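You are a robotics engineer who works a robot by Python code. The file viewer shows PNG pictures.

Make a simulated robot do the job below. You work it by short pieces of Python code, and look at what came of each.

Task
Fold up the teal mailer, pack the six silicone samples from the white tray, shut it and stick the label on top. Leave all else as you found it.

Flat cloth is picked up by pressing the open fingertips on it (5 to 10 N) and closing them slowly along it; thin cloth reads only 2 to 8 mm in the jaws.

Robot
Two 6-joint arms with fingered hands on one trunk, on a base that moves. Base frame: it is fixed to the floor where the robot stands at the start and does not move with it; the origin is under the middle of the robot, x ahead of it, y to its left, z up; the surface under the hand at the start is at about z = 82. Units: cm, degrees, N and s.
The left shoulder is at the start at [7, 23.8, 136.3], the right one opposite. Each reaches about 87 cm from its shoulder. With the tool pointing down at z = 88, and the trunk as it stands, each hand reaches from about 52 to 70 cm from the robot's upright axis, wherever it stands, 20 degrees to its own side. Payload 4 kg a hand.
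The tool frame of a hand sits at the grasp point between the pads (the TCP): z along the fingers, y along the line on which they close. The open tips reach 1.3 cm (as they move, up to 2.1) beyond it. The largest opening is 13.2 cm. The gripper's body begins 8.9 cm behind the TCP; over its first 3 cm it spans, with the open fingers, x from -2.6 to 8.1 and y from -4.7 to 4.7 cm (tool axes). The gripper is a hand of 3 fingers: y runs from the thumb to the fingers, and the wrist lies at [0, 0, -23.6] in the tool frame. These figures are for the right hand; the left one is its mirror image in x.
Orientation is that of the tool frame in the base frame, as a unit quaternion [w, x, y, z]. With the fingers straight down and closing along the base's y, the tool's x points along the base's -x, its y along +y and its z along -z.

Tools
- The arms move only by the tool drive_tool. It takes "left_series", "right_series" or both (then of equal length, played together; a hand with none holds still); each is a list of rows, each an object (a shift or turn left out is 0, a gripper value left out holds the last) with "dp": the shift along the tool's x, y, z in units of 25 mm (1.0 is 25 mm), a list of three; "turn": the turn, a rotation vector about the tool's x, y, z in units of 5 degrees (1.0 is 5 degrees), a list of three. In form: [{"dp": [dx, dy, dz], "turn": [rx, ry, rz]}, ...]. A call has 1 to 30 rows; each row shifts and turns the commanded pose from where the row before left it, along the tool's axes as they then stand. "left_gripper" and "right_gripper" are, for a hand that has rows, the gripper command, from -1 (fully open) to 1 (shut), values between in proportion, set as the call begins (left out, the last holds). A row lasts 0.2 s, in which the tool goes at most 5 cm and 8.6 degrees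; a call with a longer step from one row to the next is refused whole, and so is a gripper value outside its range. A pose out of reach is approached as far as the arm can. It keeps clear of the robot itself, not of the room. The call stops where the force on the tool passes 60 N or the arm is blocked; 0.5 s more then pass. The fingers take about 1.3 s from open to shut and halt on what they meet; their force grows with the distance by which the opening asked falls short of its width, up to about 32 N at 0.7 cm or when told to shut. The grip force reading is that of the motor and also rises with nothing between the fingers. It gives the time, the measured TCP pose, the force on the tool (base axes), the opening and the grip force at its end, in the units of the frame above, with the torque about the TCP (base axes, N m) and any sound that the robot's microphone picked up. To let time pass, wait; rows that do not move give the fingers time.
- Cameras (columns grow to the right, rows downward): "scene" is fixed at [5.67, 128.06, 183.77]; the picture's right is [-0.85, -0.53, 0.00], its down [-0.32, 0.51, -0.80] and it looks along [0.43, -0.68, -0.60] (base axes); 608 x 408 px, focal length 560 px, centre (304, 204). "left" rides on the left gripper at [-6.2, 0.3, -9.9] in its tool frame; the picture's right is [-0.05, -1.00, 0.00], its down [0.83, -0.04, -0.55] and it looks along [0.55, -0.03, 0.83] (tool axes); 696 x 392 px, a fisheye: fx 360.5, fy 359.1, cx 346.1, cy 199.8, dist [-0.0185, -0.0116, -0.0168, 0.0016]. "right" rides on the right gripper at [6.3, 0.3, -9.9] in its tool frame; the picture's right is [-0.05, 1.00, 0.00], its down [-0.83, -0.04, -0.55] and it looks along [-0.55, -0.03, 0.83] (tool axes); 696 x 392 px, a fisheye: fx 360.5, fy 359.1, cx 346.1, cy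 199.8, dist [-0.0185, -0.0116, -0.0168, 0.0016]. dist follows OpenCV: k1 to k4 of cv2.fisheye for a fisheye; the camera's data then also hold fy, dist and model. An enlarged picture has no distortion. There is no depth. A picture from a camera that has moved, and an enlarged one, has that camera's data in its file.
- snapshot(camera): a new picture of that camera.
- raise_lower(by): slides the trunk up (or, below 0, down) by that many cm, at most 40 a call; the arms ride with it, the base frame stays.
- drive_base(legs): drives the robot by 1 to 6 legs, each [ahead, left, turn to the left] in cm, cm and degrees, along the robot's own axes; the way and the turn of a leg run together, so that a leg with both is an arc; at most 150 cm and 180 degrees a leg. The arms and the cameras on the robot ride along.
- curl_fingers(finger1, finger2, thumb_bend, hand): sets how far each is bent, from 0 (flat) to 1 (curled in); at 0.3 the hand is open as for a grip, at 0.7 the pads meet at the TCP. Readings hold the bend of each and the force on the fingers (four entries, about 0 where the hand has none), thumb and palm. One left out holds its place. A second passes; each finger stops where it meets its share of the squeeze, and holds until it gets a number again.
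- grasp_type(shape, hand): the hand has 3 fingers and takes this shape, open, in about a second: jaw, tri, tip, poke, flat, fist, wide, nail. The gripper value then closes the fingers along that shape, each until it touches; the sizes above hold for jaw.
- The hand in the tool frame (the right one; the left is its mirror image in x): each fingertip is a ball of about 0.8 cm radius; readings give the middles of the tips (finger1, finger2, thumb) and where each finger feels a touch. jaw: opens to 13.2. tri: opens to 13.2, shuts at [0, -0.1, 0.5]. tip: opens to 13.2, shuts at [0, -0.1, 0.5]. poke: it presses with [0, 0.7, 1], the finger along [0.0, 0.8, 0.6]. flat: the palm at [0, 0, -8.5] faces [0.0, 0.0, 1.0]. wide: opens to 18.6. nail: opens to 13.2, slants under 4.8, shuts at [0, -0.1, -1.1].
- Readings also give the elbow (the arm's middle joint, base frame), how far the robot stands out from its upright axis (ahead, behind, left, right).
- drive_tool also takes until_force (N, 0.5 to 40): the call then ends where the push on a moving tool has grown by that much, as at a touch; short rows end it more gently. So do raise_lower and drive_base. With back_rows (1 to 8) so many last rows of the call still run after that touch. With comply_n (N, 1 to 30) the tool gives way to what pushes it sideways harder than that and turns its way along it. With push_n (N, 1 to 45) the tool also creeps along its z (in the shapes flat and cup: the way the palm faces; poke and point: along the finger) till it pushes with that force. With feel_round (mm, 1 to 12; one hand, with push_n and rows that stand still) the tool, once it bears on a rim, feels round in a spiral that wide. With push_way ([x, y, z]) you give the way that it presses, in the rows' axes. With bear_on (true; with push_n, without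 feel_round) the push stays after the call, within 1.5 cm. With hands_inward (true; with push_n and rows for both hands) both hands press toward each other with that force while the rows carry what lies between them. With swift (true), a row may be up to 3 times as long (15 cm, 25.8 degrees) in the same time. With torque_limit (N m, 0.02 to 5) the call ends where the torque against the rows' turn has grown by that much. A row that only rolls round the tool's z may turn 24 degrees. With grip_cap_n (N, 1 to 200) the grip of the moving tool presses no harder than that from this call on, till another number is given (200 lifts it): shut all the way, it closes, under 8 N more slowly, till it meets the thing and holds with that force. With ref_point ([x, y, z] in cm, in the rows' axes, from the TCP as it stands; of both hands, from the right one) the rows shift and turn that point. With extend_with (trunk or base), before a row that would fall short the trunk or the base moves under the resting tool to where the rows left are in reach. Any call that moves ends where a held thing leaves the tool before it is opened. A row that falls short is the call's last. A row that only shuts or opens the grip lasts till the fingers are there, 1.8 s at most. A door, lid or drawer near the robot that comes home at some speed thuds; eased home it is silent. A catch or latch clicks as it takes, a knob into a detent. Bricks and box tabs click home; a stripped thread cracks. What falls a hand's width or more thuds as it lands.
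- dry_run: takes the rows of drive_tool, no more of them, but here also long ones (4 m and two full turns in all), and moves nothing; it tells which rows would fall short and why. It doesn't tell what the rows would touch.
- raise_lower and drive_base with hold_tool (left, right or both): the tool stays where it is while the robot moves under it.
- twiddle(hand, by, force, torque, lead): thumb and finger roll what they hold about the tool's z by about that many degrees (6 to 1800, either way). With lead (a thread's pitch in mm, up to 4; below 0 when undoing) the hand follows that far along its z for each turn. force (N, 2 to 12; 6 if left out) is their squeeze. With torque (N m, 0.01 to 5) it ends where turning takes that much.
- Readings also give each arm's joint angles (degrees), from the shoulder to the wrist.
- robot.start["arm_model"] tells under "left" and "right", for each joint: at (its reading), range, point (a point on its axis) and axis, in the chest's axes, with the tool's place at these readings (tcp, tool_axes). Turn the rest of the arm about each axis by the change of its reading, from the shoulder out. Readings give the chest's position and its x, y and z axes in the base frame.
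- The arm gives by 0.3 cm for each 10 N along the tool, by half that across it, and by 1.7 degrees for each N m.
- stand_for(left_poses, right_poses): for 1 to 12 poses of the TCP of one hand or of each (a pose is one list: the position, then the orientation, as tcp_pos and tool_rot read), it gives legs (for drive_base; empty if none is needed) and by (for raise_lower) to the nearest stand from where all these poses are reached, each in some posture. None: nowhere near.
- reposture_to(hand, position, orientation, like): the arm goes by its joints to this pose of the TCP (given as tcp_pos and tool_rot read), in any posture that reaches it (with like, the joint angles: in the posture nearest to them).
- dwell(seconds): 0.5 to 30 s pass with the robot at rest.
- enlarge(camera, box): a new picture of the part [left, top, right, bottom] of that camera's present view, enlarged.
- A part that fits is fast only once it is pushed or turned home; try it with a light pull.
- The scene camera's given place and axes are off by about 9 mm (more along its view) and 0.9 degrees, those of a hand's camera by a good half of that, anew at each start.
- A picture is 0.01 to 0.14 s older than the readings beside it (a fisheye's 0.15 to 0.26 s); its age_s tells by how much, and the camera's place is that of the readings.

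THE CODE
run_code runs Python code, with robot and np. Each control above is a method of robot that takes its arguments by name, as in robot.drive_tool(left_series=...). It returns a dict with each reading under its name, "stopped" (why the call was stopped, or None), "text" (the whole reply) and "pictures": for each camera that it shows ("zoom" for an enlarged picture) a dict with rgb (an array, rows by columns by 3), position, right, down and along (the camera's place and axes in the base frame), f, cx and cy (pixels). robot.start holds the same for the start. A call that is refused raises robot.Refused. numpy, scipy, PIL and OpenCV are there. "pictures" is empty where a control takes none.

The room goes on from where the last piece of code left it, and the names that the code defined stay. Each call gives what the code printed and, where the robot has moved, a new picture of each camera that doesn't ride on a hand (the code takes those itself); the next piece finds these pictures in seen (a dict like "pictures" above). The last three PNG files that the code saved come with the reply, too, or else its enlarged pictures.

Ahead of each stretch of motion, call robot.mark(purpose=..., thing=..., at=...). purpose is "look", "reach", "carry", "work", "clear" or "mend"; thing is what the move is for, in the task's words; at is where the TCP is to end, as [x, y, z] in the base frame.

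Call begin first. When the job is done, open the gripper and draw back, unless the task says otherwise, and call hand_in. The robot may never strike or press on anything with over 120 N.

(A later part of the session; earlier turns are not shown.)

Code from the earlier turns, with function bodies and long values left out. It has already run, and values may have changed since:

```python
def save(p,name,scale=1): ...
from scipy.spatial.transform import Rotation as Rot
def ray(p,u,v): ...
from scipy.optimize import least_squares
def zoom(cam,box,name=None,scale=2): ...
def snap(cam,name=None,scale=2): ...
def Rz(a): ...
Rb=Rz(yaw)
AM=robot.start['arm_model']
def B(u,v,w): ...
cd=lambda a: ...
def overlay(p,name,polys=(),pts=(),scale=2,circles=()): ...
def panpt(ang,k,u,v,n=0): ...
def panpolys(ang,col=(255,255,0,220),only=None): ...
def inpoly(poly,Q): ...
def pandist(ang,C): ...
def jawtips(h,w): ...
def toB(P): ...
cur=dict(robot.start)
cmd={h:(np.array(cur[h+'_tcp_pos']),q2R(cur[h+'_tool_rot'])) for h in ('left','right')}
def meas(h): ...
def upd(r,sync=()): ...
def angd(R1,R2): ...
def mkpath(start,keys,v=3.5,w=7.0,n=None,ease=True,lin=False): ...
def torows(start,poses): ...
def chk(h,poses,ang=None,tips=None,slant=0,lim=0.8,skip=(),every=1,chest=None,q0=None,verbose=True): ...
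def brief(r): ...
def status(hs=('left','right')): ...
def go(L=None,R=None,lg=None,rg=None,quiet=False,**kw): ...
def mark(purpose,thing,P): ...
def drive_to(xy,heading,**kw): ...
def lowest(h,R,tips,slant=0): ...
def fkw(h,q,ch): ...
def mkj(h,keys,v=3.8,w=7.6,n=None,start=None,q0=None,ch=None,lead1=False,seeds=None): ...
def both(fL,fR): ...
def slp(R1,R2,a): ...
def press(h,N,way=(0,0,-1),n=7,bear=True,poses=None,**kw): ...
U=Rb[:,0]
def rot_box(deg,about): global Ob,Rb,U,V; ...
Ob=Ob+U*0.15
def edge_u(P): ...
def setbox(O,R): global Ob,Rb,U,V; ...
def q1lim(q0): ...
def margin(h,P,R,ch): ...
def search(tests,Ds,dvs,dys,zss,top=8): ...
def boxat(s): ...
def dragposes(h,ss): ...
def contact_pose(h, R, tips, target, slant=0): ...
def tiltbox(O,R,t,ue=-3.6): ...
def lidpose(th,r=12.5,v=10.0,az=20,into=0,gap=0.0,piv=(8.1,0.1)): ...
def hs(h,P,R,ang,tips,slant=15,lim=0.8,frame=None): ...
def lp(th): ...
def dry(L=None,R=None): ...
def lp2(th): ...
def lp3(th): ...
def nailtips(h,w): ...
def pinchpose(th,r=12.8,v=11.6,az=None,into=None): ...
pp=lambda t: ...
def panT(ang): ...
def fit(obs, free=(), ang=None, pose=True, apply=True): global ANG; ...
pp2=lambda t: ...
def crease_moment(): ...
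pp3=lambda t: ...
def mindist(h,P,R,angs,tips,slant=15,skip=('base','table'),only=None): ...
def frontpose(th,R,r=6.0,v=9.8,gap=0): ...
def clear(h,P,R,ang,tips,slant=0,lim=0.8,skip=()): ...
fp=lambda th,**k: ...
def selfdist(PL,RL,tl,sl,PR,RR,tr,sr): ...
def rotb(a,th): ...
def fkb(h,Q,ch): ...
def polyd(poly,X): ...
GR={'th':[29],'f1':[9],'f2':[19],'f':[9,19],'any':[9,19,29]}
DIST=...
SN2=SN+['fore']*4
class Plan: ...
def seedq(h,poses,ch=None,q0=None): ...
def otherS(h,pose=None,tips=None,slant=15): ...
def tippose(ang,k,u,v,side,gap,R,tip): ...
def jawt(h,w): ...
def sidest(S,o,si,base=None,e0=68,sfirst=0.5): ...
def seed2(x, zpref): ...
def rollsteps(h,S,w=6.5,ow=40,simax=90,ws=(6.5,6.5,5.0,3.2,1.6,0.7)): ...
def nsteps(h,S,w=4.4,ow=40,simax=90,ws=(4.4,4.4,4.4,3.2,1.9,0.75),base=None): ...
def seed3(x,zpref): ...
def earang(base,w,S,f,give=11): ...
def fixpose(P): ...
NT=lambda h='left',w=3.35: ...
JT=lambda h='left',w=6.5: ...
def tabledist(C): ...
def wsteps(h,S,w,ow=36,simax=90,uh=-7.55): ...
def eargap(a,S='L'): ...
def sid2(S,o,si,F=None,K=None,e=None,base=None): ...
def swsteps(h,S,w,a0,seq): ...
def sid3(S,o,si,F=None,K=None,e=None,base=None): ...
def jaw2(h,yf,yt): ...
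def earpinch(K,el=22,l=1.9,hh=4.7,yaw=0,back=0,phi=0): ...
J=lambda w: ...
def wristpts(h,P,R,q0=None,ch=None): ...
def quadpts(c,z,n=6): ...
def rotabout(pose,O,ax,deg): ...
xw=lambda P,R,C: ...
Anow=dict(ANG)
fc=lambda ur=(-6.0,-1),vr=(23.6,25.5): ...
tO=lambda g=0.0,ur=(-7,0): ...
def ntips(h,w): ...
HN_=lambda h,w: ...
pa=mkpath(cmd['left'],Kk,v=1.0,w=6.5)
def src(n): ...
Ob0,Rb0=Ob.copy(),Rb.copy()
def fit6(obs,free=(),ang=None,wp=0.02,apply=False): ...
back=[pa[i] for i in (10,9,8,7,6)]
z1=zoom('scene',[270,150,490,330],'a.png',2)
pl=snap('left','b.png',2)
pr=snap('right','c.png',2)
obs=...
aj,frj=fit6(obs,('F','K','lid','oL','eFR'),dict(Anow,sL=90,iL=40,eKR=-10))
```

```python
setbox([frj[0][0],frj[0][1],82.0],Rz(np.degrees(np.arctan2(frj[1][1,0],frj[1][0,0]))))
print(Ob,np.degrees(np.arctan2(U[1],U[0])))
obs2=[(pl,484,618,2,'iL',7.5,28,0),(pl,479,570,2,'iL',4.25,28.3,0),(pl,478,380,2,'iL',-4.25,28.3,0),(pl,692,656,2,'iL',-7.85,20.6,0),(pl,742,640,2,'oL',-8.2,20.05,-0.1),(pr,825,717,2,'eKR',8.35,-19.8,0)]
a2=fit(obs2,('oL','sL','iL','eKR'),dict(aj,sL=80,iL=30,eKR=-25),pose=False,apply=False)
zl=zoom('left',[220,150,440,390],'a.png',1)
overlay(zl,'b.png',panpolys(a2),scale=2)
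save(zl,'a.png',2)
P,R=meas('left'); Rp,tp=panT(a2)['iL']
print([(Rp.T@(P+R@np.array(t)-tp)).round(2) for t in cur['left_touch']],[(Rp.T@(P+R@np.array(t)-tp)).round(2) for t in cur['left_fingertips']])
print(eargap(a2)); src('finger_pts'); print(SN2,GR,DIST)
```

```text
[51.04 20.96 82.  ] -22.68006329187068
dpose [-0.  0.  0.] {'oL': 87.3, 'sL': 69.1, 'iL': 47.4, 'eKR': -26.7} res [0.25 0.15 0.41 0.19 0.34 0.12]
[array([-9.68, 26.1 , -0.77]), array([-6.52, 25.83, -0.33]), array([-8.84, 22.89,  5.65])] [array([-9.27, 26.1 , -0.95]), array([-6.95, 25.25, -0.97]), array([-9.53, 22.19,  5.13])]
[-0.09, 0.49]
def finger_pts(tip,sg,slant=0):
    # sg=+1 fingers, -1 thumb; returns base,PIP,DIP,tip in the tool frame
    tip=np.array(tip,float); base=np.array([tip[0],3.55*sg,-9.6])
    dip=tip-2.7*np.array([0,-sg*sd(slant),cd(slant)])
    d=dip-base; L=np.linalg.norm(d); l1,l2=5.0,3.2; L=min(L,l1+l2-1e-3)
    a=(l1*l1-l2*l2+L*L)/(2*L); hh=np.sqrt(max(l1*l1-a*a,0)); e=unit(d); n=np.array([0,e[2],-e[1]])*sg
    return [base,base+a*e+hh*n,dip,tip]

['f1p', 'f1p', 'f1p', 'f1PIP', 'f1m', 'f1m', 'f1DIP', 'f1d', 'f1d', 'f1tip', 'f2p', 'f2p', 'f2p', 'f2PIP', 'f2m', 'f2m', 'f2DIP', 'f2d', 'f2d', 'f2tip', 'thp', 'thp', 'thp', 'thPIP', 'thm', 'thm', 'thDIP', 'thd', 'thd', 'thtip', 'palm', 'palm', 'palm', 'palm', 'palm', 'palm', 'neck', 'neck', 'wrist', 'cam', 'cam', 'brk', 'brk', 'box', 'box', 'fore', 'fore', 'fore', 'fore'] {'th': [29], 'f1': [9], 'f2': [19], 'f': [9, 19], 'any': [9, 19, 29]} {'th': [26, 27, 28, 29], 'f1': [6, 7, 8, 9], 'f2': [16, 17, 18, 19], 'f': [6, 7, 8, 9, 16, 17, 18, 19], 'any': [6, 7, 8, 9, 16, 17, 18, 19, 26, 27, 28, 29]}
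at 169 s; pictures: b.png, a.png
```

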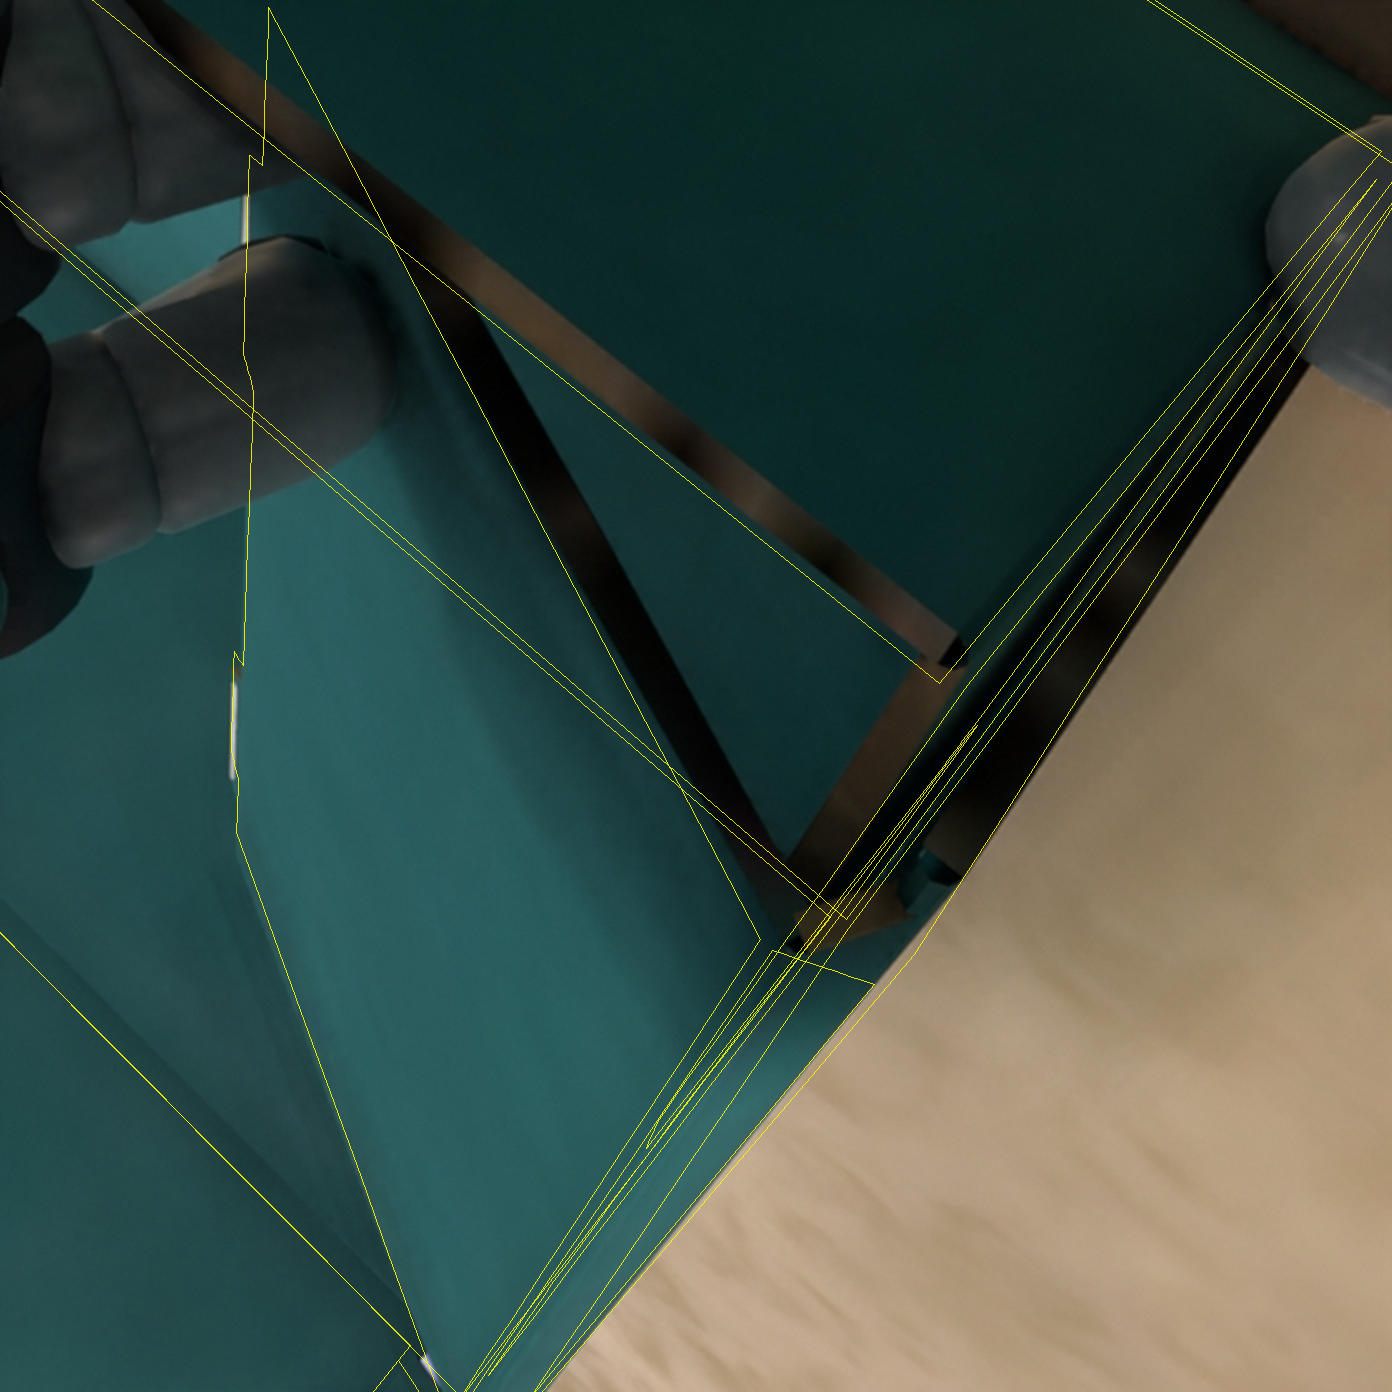

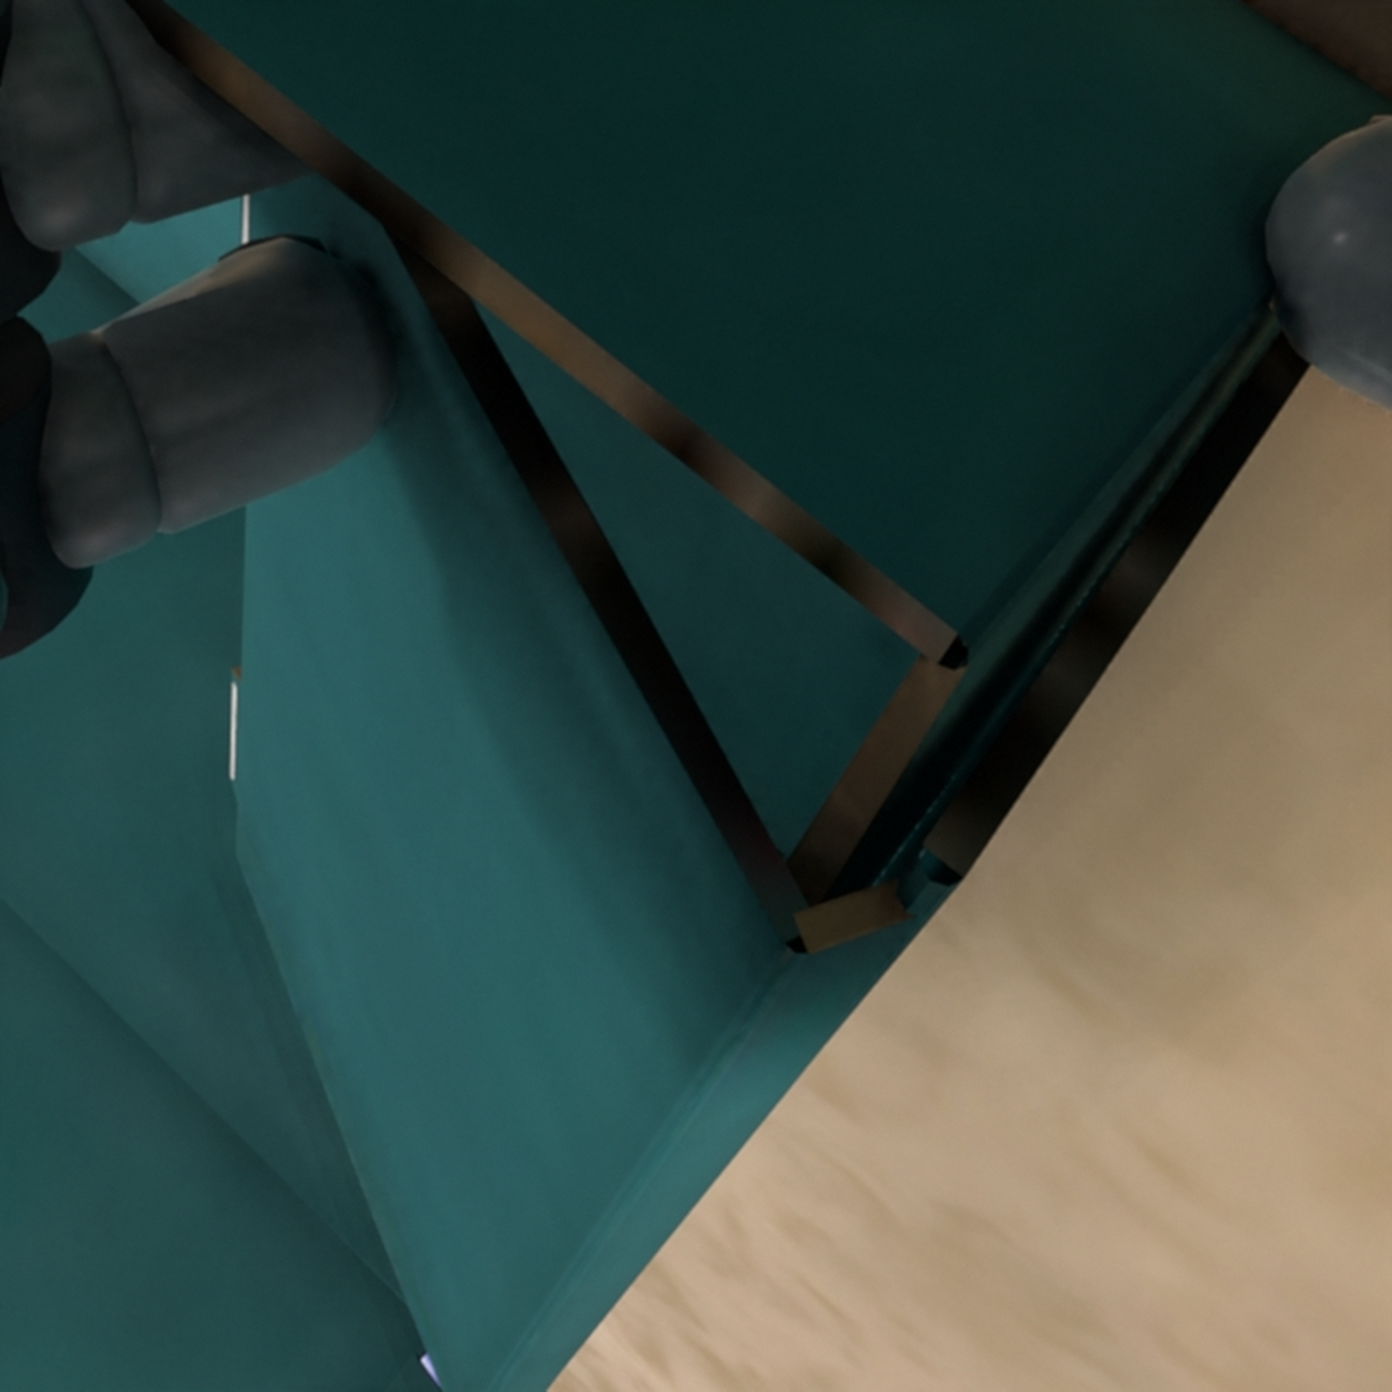

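```python
Anow=dict(a2); Anow['eKR']=-26
P0,R0=cmd['left']; wv=7.5
print(ntips('left',wv))
aS=dict(Anow,F=80)
st=[]
hw=HN_('left',wv)
st.append(dict(ang=Anow,**hw,con=[],pose=fixpose((P0,R0)),m=-3,lab='now'))
us=[-6.5,-6.3,-5.9,-5.2,-4.4,-3.6]
for i,u in enumerate(us):
    a=dict(Anow,F=min(79+1.5*i,85))
    st.append(dict(ang=a,**hw,con=[('f2','iL',-1,(u-0.15,u+0.15),(25.3,26.3),0.12),('f1','iL',-1,(-12,0),(24.5,26.8),0.45 if i<5 else 0.3)],m=[0.4,0.9,1.3,1.5,1.5,1.5][i],mg={'table':[0.5,0.9,1.2,1.2,1.2,1.2][i]},
       allow=[('f1','F',-1),('f2','F',0),('f1','eFL',0),('f2','eFL',0)],slip=0.05,lab='u%.1f'%u))
st[-1]['ydir']=((0,-0.92,0.39),3)
pk=Plan('left',st).solve(seedq('left',[(P0,R0)]*len(st))); pk.show(lim=1.6)
for P,R in pk.poses: print([toB(P+R@np.array(t)).round(1) for t in hw['tips']])
```

```text
[[-1.2, 4.55, np.float64(0.17674418604651168)], [1.2, 4.55, np.float64(0.17674418604651168)], [0, -4.63, np.float64(0.11674418604651168)]]
0 now P [-8.7  9.6  4.1] z [ 0.27 -0.55 -0.79] y [ 0.17 -0.78  0.6 ] q [-17.  -1. 112.  36. -87. -88.] uv [] v0.0 {'base': ('thtip', 1.0), 'F': ('f1d', -0.6), 'eFL': ('thtip', 0.5), 'oL': ('thtip', 0.5), 'iL': ('f2tip', 0.3), 'table': ('thtip', 0.3)}
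1 u-6.5 P [-8.8 10.2  4.4] z [ 0.21 -0.54 -0.82] y [ 0.26 -0.78  0.57] q [-15.  -1. 112.  34. -92. -82.] uv [-6.5 26.  -8.8 26.7] v0.1 {'F': ('f1d', -0.2), 'eFL': ('thtip', 1.2), 'oL': ('thtip', 1.2), 'iL': ('f2tip', 0.2), 'table': ('thtip', 0.8)}
2 u-6.3 P [-8.7 10.6  4.7] z [ 0.18 -0.51 -0.84] y [ 0.28 -0.79  0.54] q [-13.  -2. 112.  31. -95. -80.] uv [-6.3 25.5 -8.6 26.3] v0.0 {'F': ('f1tip', -0.1), 'eFL': ('thtip', 1.6), 'oL': ('thtip', 1.5), 'iL': ('f2tip', 0.1), 'table': ('thtip', 1.2)}
3 u-5.9 P [-8.4 11.   5. ] z [ 0.15 -0.48 -0.86] y [ 0.28 -0.81  0.51] q [-12.  -3. 112.  28. -98. -81.] uv [-6.  25.3 -8.2 26. ] v0.0 {'F': ('f1tip', 0.0), 'iL': ('f2tip', 0.1)}
4 u-5.2 P [-7.8 11.1  5.1] z [ 0.12 -0.46 -0.88] y [ 0.27 -0.84  0.48] q [  -9.   -4.  111.   25. -100.  -82.] uv [-5.4 25.3 -7.7 25.9] v0.0 {'F': ('f1tip', 0.4), 'oL': ('thtip', 1.5), 'iL': ('f2tip', 0.1)}
5 u-4.4 P [-6.8 11.2  5.2] z [ 0.09 -0.46 -0.88] y [ 0.23 -0.85  0.47] q [  -6.   -5.  108.   24. -102.  -84.] uv [-4.6 25.3 -6.9 25.8] v0.0 {'F': ('f1tip', 1.0), 'oL': ('thtip', 1.5), 'iL': ('f2tip', 0.1)}
6 u-3.6 P [-5.6 11.4  5.2] z [ 0.07 -0.46 -0.88] y [ 0.15 -0.87  0.47] q [  -4.   -5.  106.   24. -103.  -89.] uv [-3.8 25.3 -6.1 25.7] v0.3 {'iL': ('f2tip', 0.1)}
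cost 0.83 viol 0.40 path 5 cm 21 deg
[array([-9.1,  5.6,  6.5]), array([-6.8,  6.3,  6.8]), array([-9.5, 13.2,  1.2])]
[array([-8.8,  6.1,  6.8]), array([-6.5,  6.9,  6.9]), array([-10. ,  13.7,   1.7])]
[array([-8.6,  6.5,  7.1]), array([-6.3,  7.3,  7. ]), array([-10. ,  14.2,   2.1])]
[array([-8.2,  6.8,  7.2]), array([-6. ,  7.6,  7.1]), array([-9.7, 14.7,  2.5])]
[array([-7.7,  6.9,  7.2]), array([-5.4,  7.6,  7.1]), array([-9. , 14.9,  2.8])]
[array([-6.9,  6.9,  7.2]), array([-4.6,  7.5,  7.1]), array([-7.8, 15.1,  2.9])]
[array([-6.1,  7.2,  7.2]), array([-3.8,  7.6,  7.1]), array([-6.4, 15.4,  2.9])]
at 169 s; pictures: none, as the robot has not moved
```

```python
p1=mkpath(cmd['left'],pk.poses[1:5],v=1.0,w=4.5,n=5)
mark('mend','teal mailer',p1[-1][0])
r=go(L=p1,lg=-0.03)
status(['right'])
z1=zoom('scene',[270,150,490,330],'a.png',2)
pl=snap('left','b.png',2); pr=snap('right')
overlay(pl,'b.png',panpolys(Anow)); overlay(z1,'a.png',panpolys(Anow))
print(cur['left_fingertips'])
```

```text
t 170.3 stopped: None
left B [-7.74 10.97  5.2 ] err [ 0.03 -0.13  0.06] 0.16 F [ 0.99 -1.32  2.2 ] w 6.8 ff [0.0, 2.6, 0.0, 0.1, 0.0, 0.1] q [  -9.8   -5.   111.8   24.5 -100.7  -82. ]
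   | left_touch: [-, [1.57, 3.26, 0.24], -] | right_still pressing with: 15 | right_touch: [[1.22, 0.59, 0.47], [-1.13, 0.58, 0.4], [0.02, 0.31, 0.16]] | left joints allow a turn about the tool's z of: [90.0, -250.0]
t 170.3 stopped: None
right B [  8.72 -13.68   4.67] err [ 0.12 -0.28 -0.4 ] 0.41 F [ 2.25 -3.83 14.1 ] w 0.06 ff [18.0, 15.7, 0.0, 0.0, 35.0, 0.0] q [  5.6  19.1  69.8  86.8 -81.3 -16.5]
   | left_touch: [-, [1.57, 3.26, 0.24], -] | right_still pressing with: 15 | right_touch: [[1.22, 0.59, 0.47], [-1.13, 0.58, 0.4], [0.02, 0.31, 0.16]] | left joints allow a turn about the tool's z of: [90.0, -250.0]
[[-1.22, 3.11, -0.71], [1.14, 3.59, -0.65], [-0.01, -5.08, 0.51]]
at 170 s; pictures: scene, b.png, a.png
```

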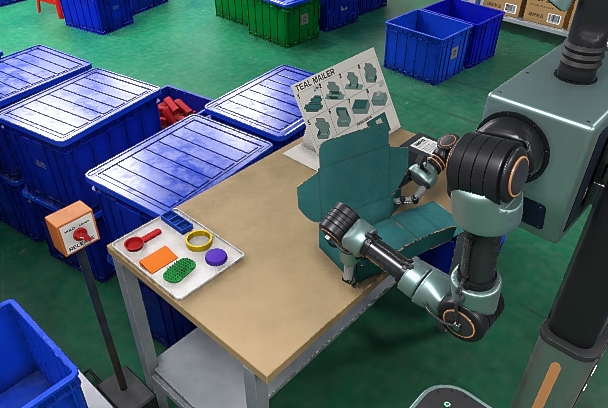

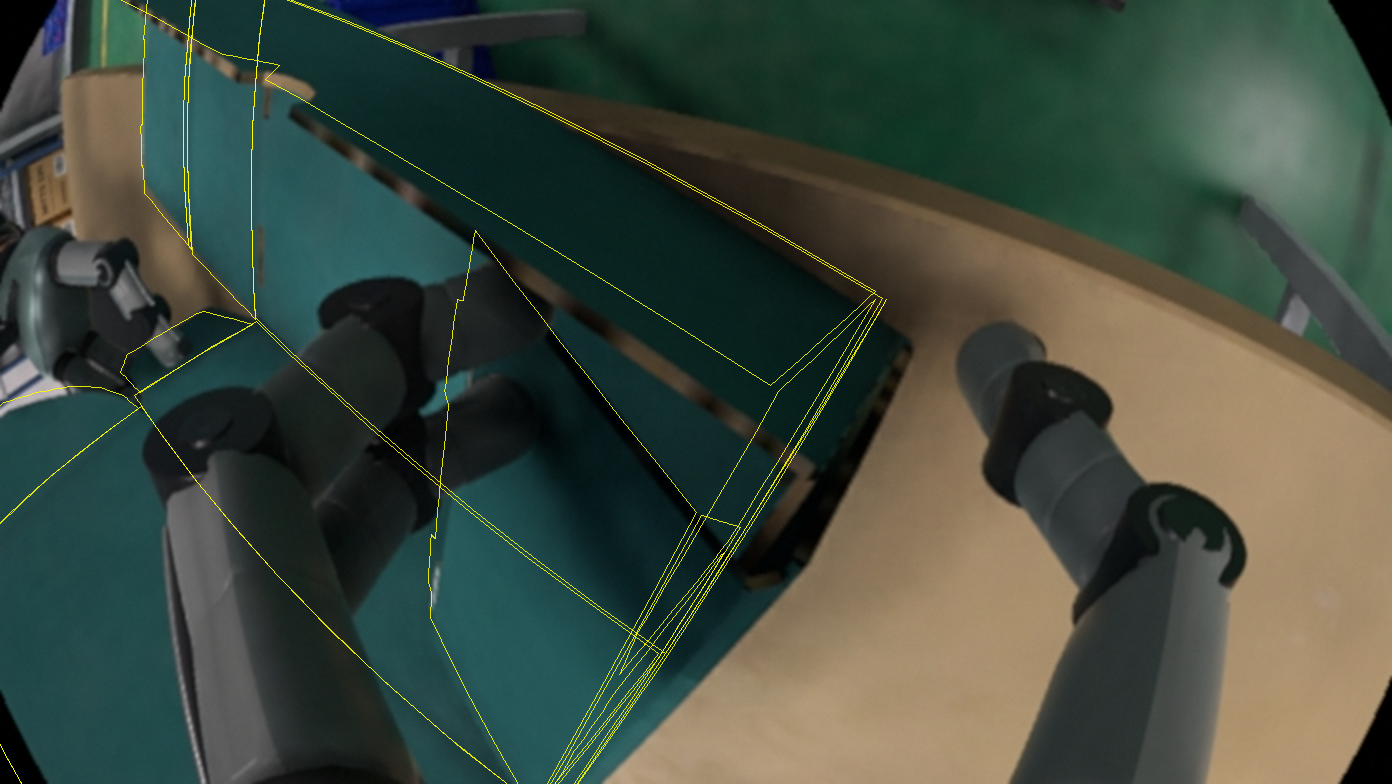

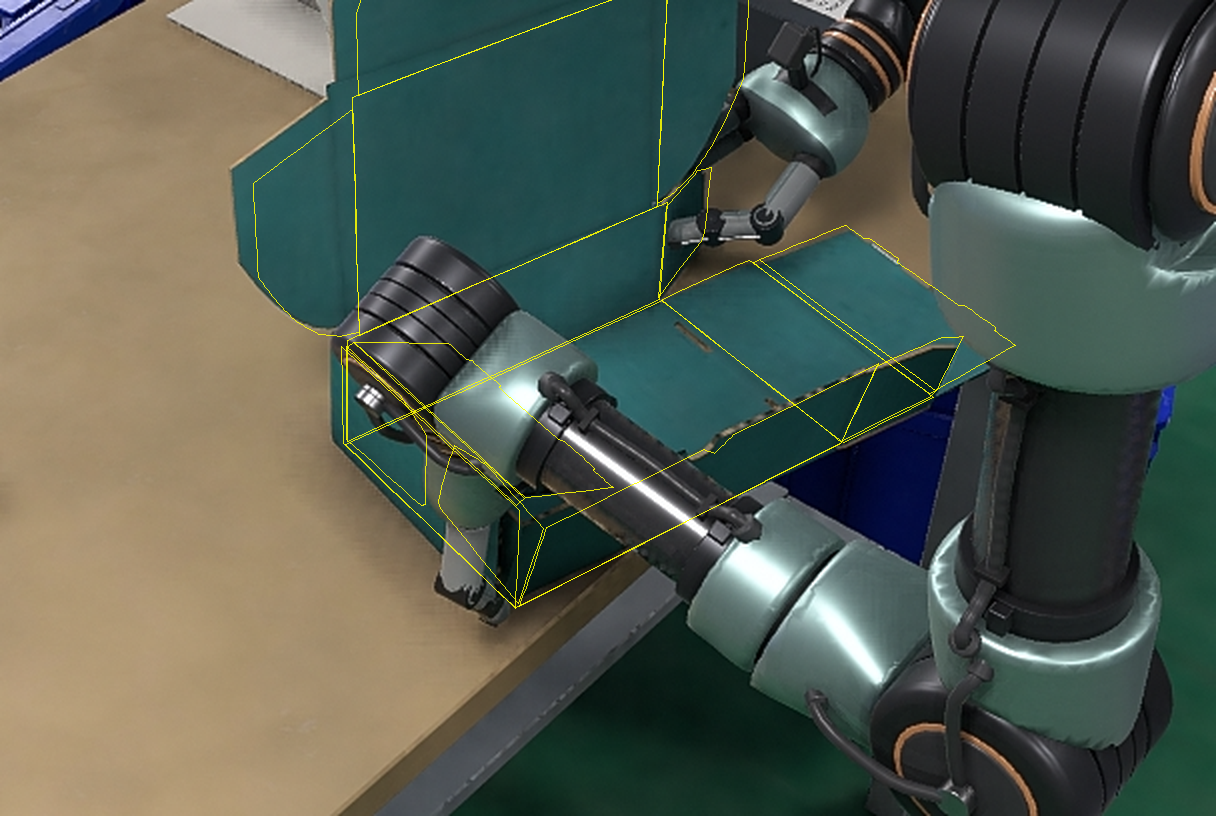

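```python
save(pl,'b.png',2); save(pr,'c.png',2)
obs=[(z1,238,262,2,'flL',22.4,18.1,0),(z1,231,169,2,'flL',28.5,18.1,0),(z1,660,301,2,'base',8.1,-12.45,0),(z1,333,441,2,'base',8.2,12.45,0),
(z1,692,336,2,'base',4.25,-11.9,0.1),(z1,955,346,2,'eFR',-13.8,-19.95,0),(z1,846,227,2,'iR',7.5,-28,0),
(pl,815,466,2,'F',-15.5,12.25,-0.1),(pl,292,113,2,'F',-15.5,1.1,-.1),(pl,237,76,2,'F',-15.5,-1.1,0),(pl,747,586,2,'iL',-7.85,20.6,0),(pl,803,568,2,'oL',-8.2,20.05,-0.1),(pl,912,350,2,'oL',-8.2,12.45,-0.1),
(pl,431,621,2,'iL',7.5,28,0),(pl,437,585,2,'iL',4.25,28.3,0),(pl,468,378,2,'iL',-4.25,28.3,0)]
Anow=fit(obs,('F','K','lid','oL','iL'),Anow)
overlay(pl,'a.png',panpolys(Anow))
def relL(h='left',k='iL',a=None):
    a=a or Anow; P,R=meas(h); Rp,tp=panT(a)[k]
    print('P',toB(P).round(2),'z',(Rb.T@R[:,2]).round(2),'y',(Rb.T@R[:,1]).round(2),'tips',[toB(P+R@np.array(t)).round(2) for t in cur[h+'_fingertips']])
    print(k,[(Rp.T@(P+R@np.array(t)-tp)).round(2) for t in cur[h+'_fingertips']])
relL(); print(Ob,np.degrees(np.arctan2(U[1],U[0])),cur['left_bend'])
```

```text
dpose [ 0.31  0.61 -1.79] {'F': 78.8, 'K': 81.2, 'lid': 2.3, 'oL': 87.2, 'iL': 46.5} res [0.15 0.06 0.17 0.1  0.11 0.12 0.31 0.07 0.17 0.07 0.25 0.19 0.09 0.41 0.21 0.11]
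P [-8.36 10.11  5.2 ] z [ 0.14 -0.46 -0.88] y [ 0.29 -0.83  0.48] tips [array([-8.7 ,  7.47,  7.35]), array([-6.32,  7.82,  7.47]), array([-9.8 , 14.06,  2.31])]
iL [array([-8.7 , 25.32, -1.17]), array([-6.32, 24.96, -1.15]), array([-9.8 , 21.21,  6.03])]
[51.56 21.4  82.  ] -24.472680879611783 [0.58, 0.55, 0.47]
at 170 s; pictures: b.png, c.png, a.png
```

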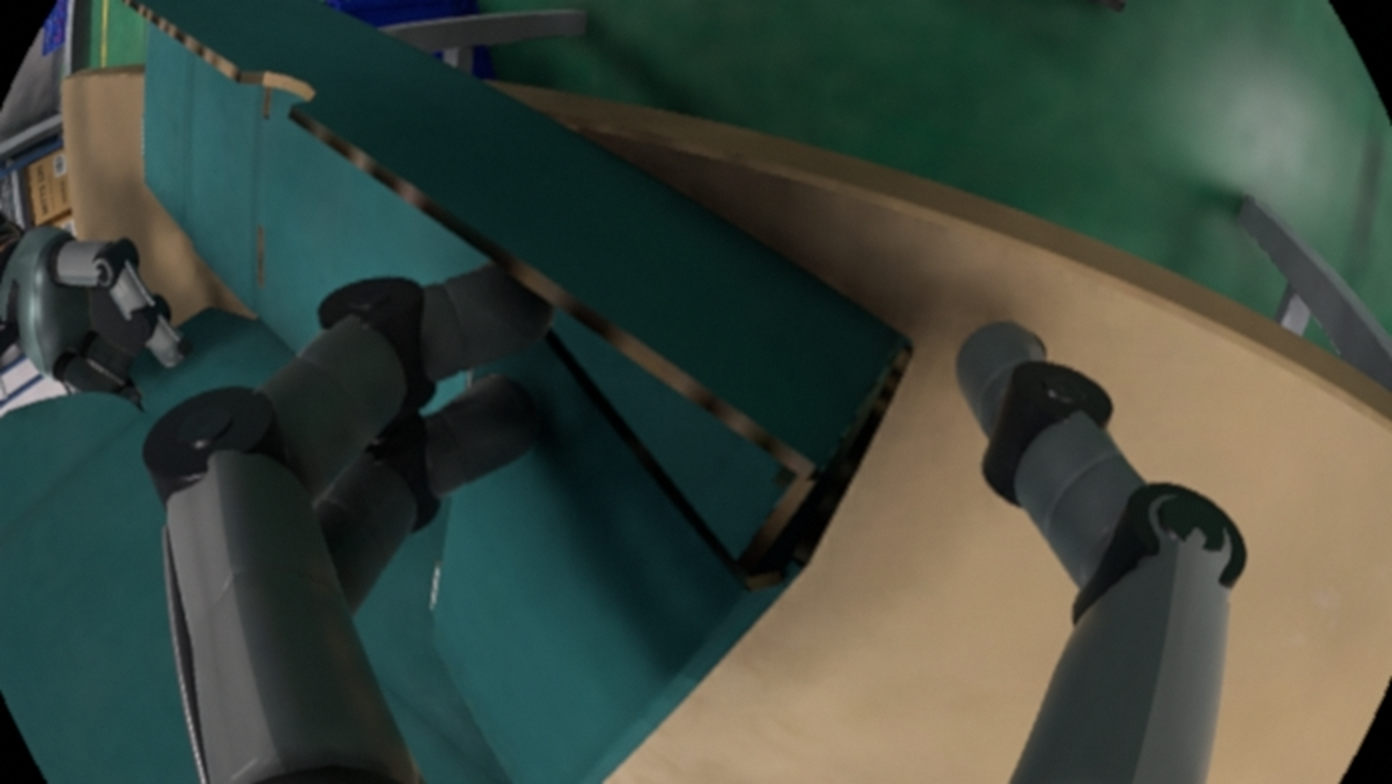

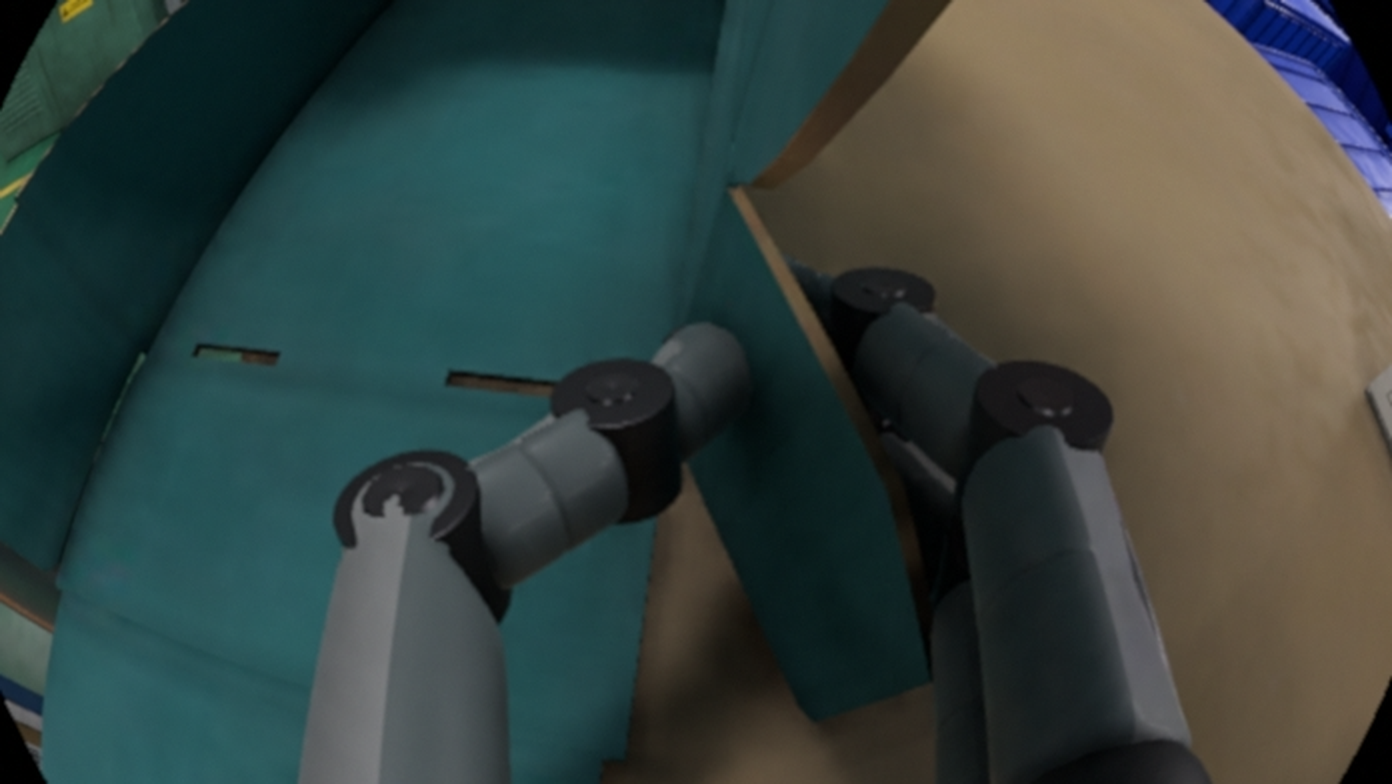

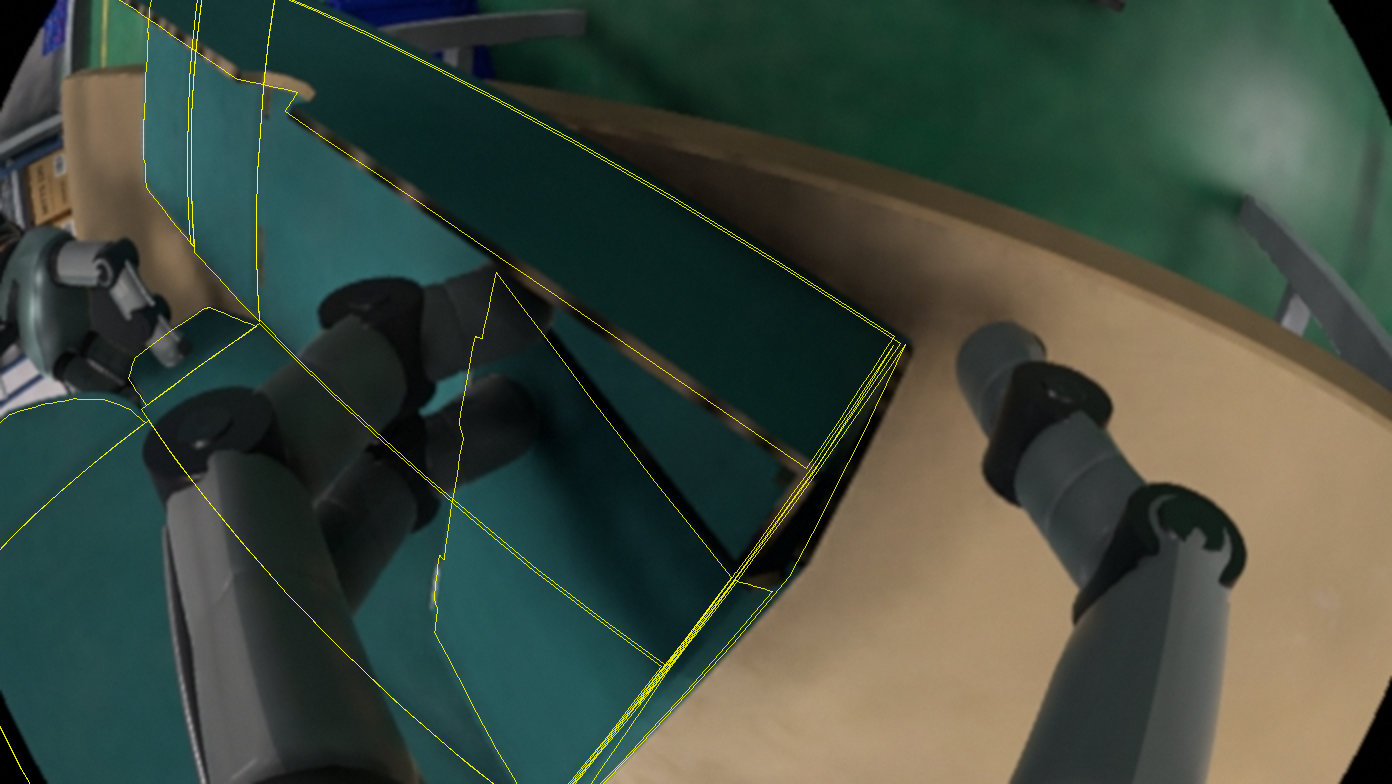

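```python
P0,R0=cmd['left']; tipsL=[list(t) for t in cur['left_fingertips']]
hw=dict(tips=tipsL,slant=40)
st=[dict(ang=Anow,**hw,con=[],pose=fixpose((P0,R0)),m=-3,lab='now')]
for i,(u,v,yu) in enumerate([(-6.1,25.0,0.2),(-5.7,25.1,0.1),(-5.0,25.4,0.04),(-4.1,25.8,0.0),(-3.2,26.1,-0.02)]):
    a=dict(Anow,F=min(79+1.0*i,85))
    st.append(dict(ang=a,**hw,con=[('f2','iL',-1,(u-0.1,u+0.1),(v-0.15,v+0.15),0.25),('f1','iL',-1,(-12,0),(24,26.8),0.55 if i<4 else 0.4)],m=[1.3,1.3,1.2,1.0,0.8][i],mg={'table':1.0},
       allow=[('f1','F',-1),('f2','F',0),('f1','eFL',0),('f2','eFL',0)],slip=0.02,lab='u%.1f'%u,fn=(lambda P,R,C,yu=yu:[8*(U@R[:,1]-yu),0])))
pk=Plan('left',st).solve(seedq('left',[(P0,R0)]*len(st))); pk.show(lim=1.6)
for P,R in pk.poses: print([toB(P+R@np.array(t)).round(1) for t in hw['tips']])
```

```text
0 now P [-8.4 10.2  5.1] z [ 0.14 -0.46 -0.88] y [ 0.29 -0.83  0.48] q [  -9.   -4.  111.   25. -100.  -82.] uv [] v0.0 {'F': ('f1tip', -0.0), 'eFL': ('thtip', 1.4), 'oL': ('thtip', 1.3), 'iL': ('f2tip', 0.1), 'table': ('thtip', 1.4)}
1 u-6.1 P [-8.3 10.3  5.5] z [ 0.03 -0.47 -0.88] y [ 0.27 -0.84  0.46] q [  -4.   -5.  107.   24. -107.  -83.] uv [-6.2 24.9 -8.6 25. ] v0.8 {'F': ('f1tip', 0.1), 'eFL': ('thtip', 1.3), 'oL': ('thtip', 1.3), 'iL': ('f2tip', 0.3)}
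2 u-5.7 P [-7.8 10.4  5.5] z [ 0.   -0.47 -0.88] y [ 0.23 -0.86  0.46] q [  -2.   -5.  105.   24. -109.  -86.] uv [-5.8 24.9 -8.2 24.9] v2.4 {'F': ('f1tip', 0.4), 'eFL': ('thtip', 1.3), 'oL': ('thtip', 1.1), 'iL': ('f2tip', 0.3)}
3 u-5.0 P [-6.8 10.3  5.4] z [-0.02 -0.49 -0.87] y [ 0.17 -0.86  0.48] q [   0.   -5.  102.   24. -109.  -89.] uv [-5.1 25.1 -7.5 25. ] v3.9 {'F': ('f1tip', 1.0), 'eFL': ('thtip', 1.1), 'oL': ('thtip', 0.8), 'iL': ('f2tip', 0.4)}
4 u-4.1 P [-5.8 10.   5.2] z [-0.03 -0.5  -0.86] y [ 0.13 -0.86  0.5 ] q [   2.   -5.   98.   25. -109.  -91.] uv [-4.2 25.4 -6.6 25.2] v5.2 {'eFL': ('thtip', 0.8), 'oL': ('thtip', 0.5), 'iL': ('f1tip', 0.4), 'table': ('thtip', 1.3)}
5 u-3.2 P [-4.8  9.7  5. ] z [-0.04 -0.52 -0.85] y [ 0.09 -0.85  0.51] q [   5.   -5.   95.   26. -109.  -93.] uv [-3.3 25.7 -5.7 25.4] v4.1 {'base': ('thtip', 1.4), 'eFL': ('thtip', 0.6), 'oL': ('thtip', 0.3), 'iL': ('f1tip', 0.2), 'table': ('thtip', 1.0)}
cost 16.77 viol 16.39 path 4 cm 18 deg
[array([-8.7,  7.6,  7.3]), array([-6.4,  7.9,  7.4]), array([-9.8, 14.2,  2.3])]
[array([-8.6,  7.7,  7.6]), array([-6.2,  7.8,  7.6]), array([-9.6, 14.3,  2.7])]
[array([-8.2,  7.8,  7.7]), array([-5.8,  7.9,  7.6]), array([-8.9, 14.5,  2.7])]
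[array([-7.5,  7.8,  7.6]), array([-5.1,  7.6,  7.5]), array([-7.7, 14.4,  2.5])]
[array([-6.6,  7.5,  7.5]), array([-4.2,  7.3,  7.4]), array([-6.5, 14.1,  2.2])]
[array([-5.7,  7.4,  7.3]), array([-3.3,  7.1,  7.3]), array([-5.3, 13.8,  1.9])]
at 170 s; pictures: none, as the robot has not moved
```

```python
st=[dict(ang=Anow,**hw,con=[],pose=fixpose((P0,R0)),m=-3,lab='now')]
for i,(u,v,yu) in enumerate([(-6.0,24.9,0.28),(-5.4,24.8,0.25),(-4.7,24.8,0.2),(-4.0,24.8,0.15),(-3.4,24.9,0.1)]):
    a=dict(Anow,F=min(79+1.0*i,85))
    st.append(dict(ang=a,**hw,con=[('f2','iL',-1,(u-0.1,u+0.1),(v-0.2,v+0.15),0.25),('f1','iL',-1,(-12,0),(24,26.8),0.5 if i<3 else 0.3)],m=[1.3,1.3,1.3,1.2,1.1][i],mg={'table':1.0},
       allow=[('f1','F',-1),('f2','F',0),('f1','eFL',0),('f2','eFL',0)],slip=0.02,lab='u%.1f'%u,fn=(lambda P,R,C,yu=yu:[4*(U@R[:,1]-yu),0])))
pk=Plan('left',st).solve(seedq('left',[(P0,R0)]*len(st))); pk.show(lim=1.6)
for P,R in pk.poses: print([toB(P+R@np.array(t)).round(1) for t in hw['tips']])
print(AM['left']['range'])
```

```text
0 now P [-8.4 10.2  5.1] z [ 0.14 -0.46 -0.88] y [ 0.29 -0.83  0.48] q [  -9.   -4.  111.   25. -100.  -82.] uv [] v0.0 {'F': ('f1tip', -0.0), 'eFL': ('thtip', 1.4), 'oL': ('thtip', 1.3), 'iL': ('f2tip', 0.1), 'table': ('thtip', 1.4)}
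1 u-6.0 P [-8.1 10.3  5.5] z [ 0.06 -0.46 -0.88] y [ 0.33 -0.83  0.46] q [  -6.   -5.  108.   24. -106.  -80.] uv [-5.9 24.8 -8.3 25. ] v0.1 {'F': ('f1tip', 0.4), 'eFL': ('thtip', 1.3), 'oL': ('thtip', 1.3), 'iL': ('f2tip', 0.3)}
2 u-5.4 P [-7.7 10.5  5.6] z [ 0.03 -0.46 -0.89] y [ 0.32 -0.84  0.45] q [  -3.   -5.  106.   23. -107.  -80.] uv [-5.5 24.6 -7.9 24.8] v0.1 {'F': ('f1tip', 0.7), 'eFL': ('thtip', 1.4), 'oL': ('thtip', 1.2), 'iL': ('f2tip', 0.3)}
3 u-4.7 P [-6.9 10.6  5.6] z [ 0.02 -0.47 -0.88] y [ 0.28 -0.85  0.45] q [  -2.   -5.  104.   23. -108.  -83.] uv [-4.8 24.5 -7.2 24.6] v0.5 {'F': ('f1tip', 1.3), 'eFL': ('thtip', 1.5), 'oL': ('thtip', 1.1), 'iL': ('f2tip', 0.3)}
4 u-4.0 P [-6.  10.7  5.5] z [ 0.02 -0.47 -0.88] y [ 0.23 -0.86  0.46] q [  -0.   -5.  102.   24. -107.  -86.] uv [-4.1 24.6 -6.5 24.7] v0.1 {'eFL': ('thtip', 1.5), 'oL': ('thtip', 1.2), 'iL': ('f2tip', 0.2)}
5 u-3.4 P [-5.1 10.6  5.4] z [ 0.01 -0.48 -0.88] y [ 0.19 -0.86  0.48] q [   2.   -5.  100.   24. -107.  -87.] uv [-3.3 24.7 -5.7 24.7] v0.2 {'eFL': ('thtip', 1.4), 'oL': ('thtip', 1.1), 'iL': ('f2tip', 0.3)}
cost 1.23 viol 0.98 path 4 cm 14 deg
[array([-8.7,  7.6,  7.3]), array([-6.4,  7.9,  7.4]), array([-9.8, 14.2,  2.3])]
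[array([-8.3,  7.7,  7.6]), array([-5.9,  8. ,  7.6]), array([-9.8, 14.3,  2.7])]
[array([-7.9,  7.9,  7.8]), array([-5.5,  8.2,  7.6]), array([-9.3, 14.5,  2.8])]
[array([-7.2,  8. ,  7.8]), array([-4.8,  8.2,  7.7]), array([-8.3, 14.7,  2.8])]
[array([-6.5,  8.1,  7.6]), array([-4.1,  8.1,  7.6]), array([-7.1, 14.8,  2.7])]
[array([-5.7,  8. ,  7.6]), array([-3.3,  8. ,  7.6]), array([-6.1, 14.7,  2.5])]
[[-66.0, 170.0], [-23.0, 147.0], [0.0, 0.0], [2.0, 144.0], [-164.0, 164.0], [-115.0, 115.0], [-172.0, 172.0]]
at 170 s; pictures: none, as the robot has not moved
```

```python
p1=mkpath(cmd['left'],pk.poses[1:],v=1.0,w=4.5,n=6)
mark('work','teal mailer',p1[-1][0])
r=go(L=p1,until_force=5)
status(['right'])
z1=zoom('scene',[270,150,490,330],'a.png',2)
pl=snap('left','b.png',2); pr=snap('right')
overlay(pl,'b.png',panpolys(Anow)); overlay(z1,'a.png',panpolys(Anow))
print(cur['left_fingertips']); relL()
```

```text
t 172.4 stopped: None
left B [-5.02 10.48  5.27] err [ 0.09 -0.09 -0.12] 0.55 F [-0.79 -0.69  1.  ] w 6.72 ff [0.1, 1.8, 0.0, 0.0, 0.1, 0.0] q [   1.3   -5.5  100.8   23.9 -107.4  -87. ]
   | left_touch: [-, [1.27, 3.72, 0.74], -] | right_still pressing with: 15 | right_touch: [[1.23, 0.53, 0.37], [-1.1, 0.61, 0.29], [0.01, 0.39, 0.19]] | left joints allow a turn about the tool's z of: [80.0, -260.0]
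t 172.4 stopped: None
right B [  8.85 -14.01   4.66] err [ 0.12 -0.26 -0.41] 0.41 F [ 1.47 -3.95 14.7 ] w 0.07 ff [18.4, 15.5, 0.0, 0.0, 35.5, 0.1] q [  5.5  19.1  69.8  86.8 -81.3 -16.6]
   | left_touch: [-, [1.27, 3.72, 0.74], -] | right_still pressing with: 15 | right_touch: [[1.23, 0.53, 0.37], [-1.1, 0.61, 0.29], [0.01, 0.39, 0.19]] | left joints allow a turn about the tool's z of: [80.0, -260.0]
[[-1.19, 4.2, 0.37], [1.23, 4.03, 0.16], [-0.06, -4.32, 0.14]]
P [-5.02 10.48  5.27] z [ 0.02 -0.48 -0.87] y [ 0.2  -0.86  0.48] tips [array([-5.34,  6.49,  7.05]), array([-3.01,  7.18,  6.96]), array([-5.93, 14.1 ,  3.09])]
iL [array([-5.34, 26.35, -1.27]), array([-3.01, 25.74, -0.93]), array([-5.93, 20.87,  5.33])]
at 172 s; pictures: scene, b.png, a.png
```

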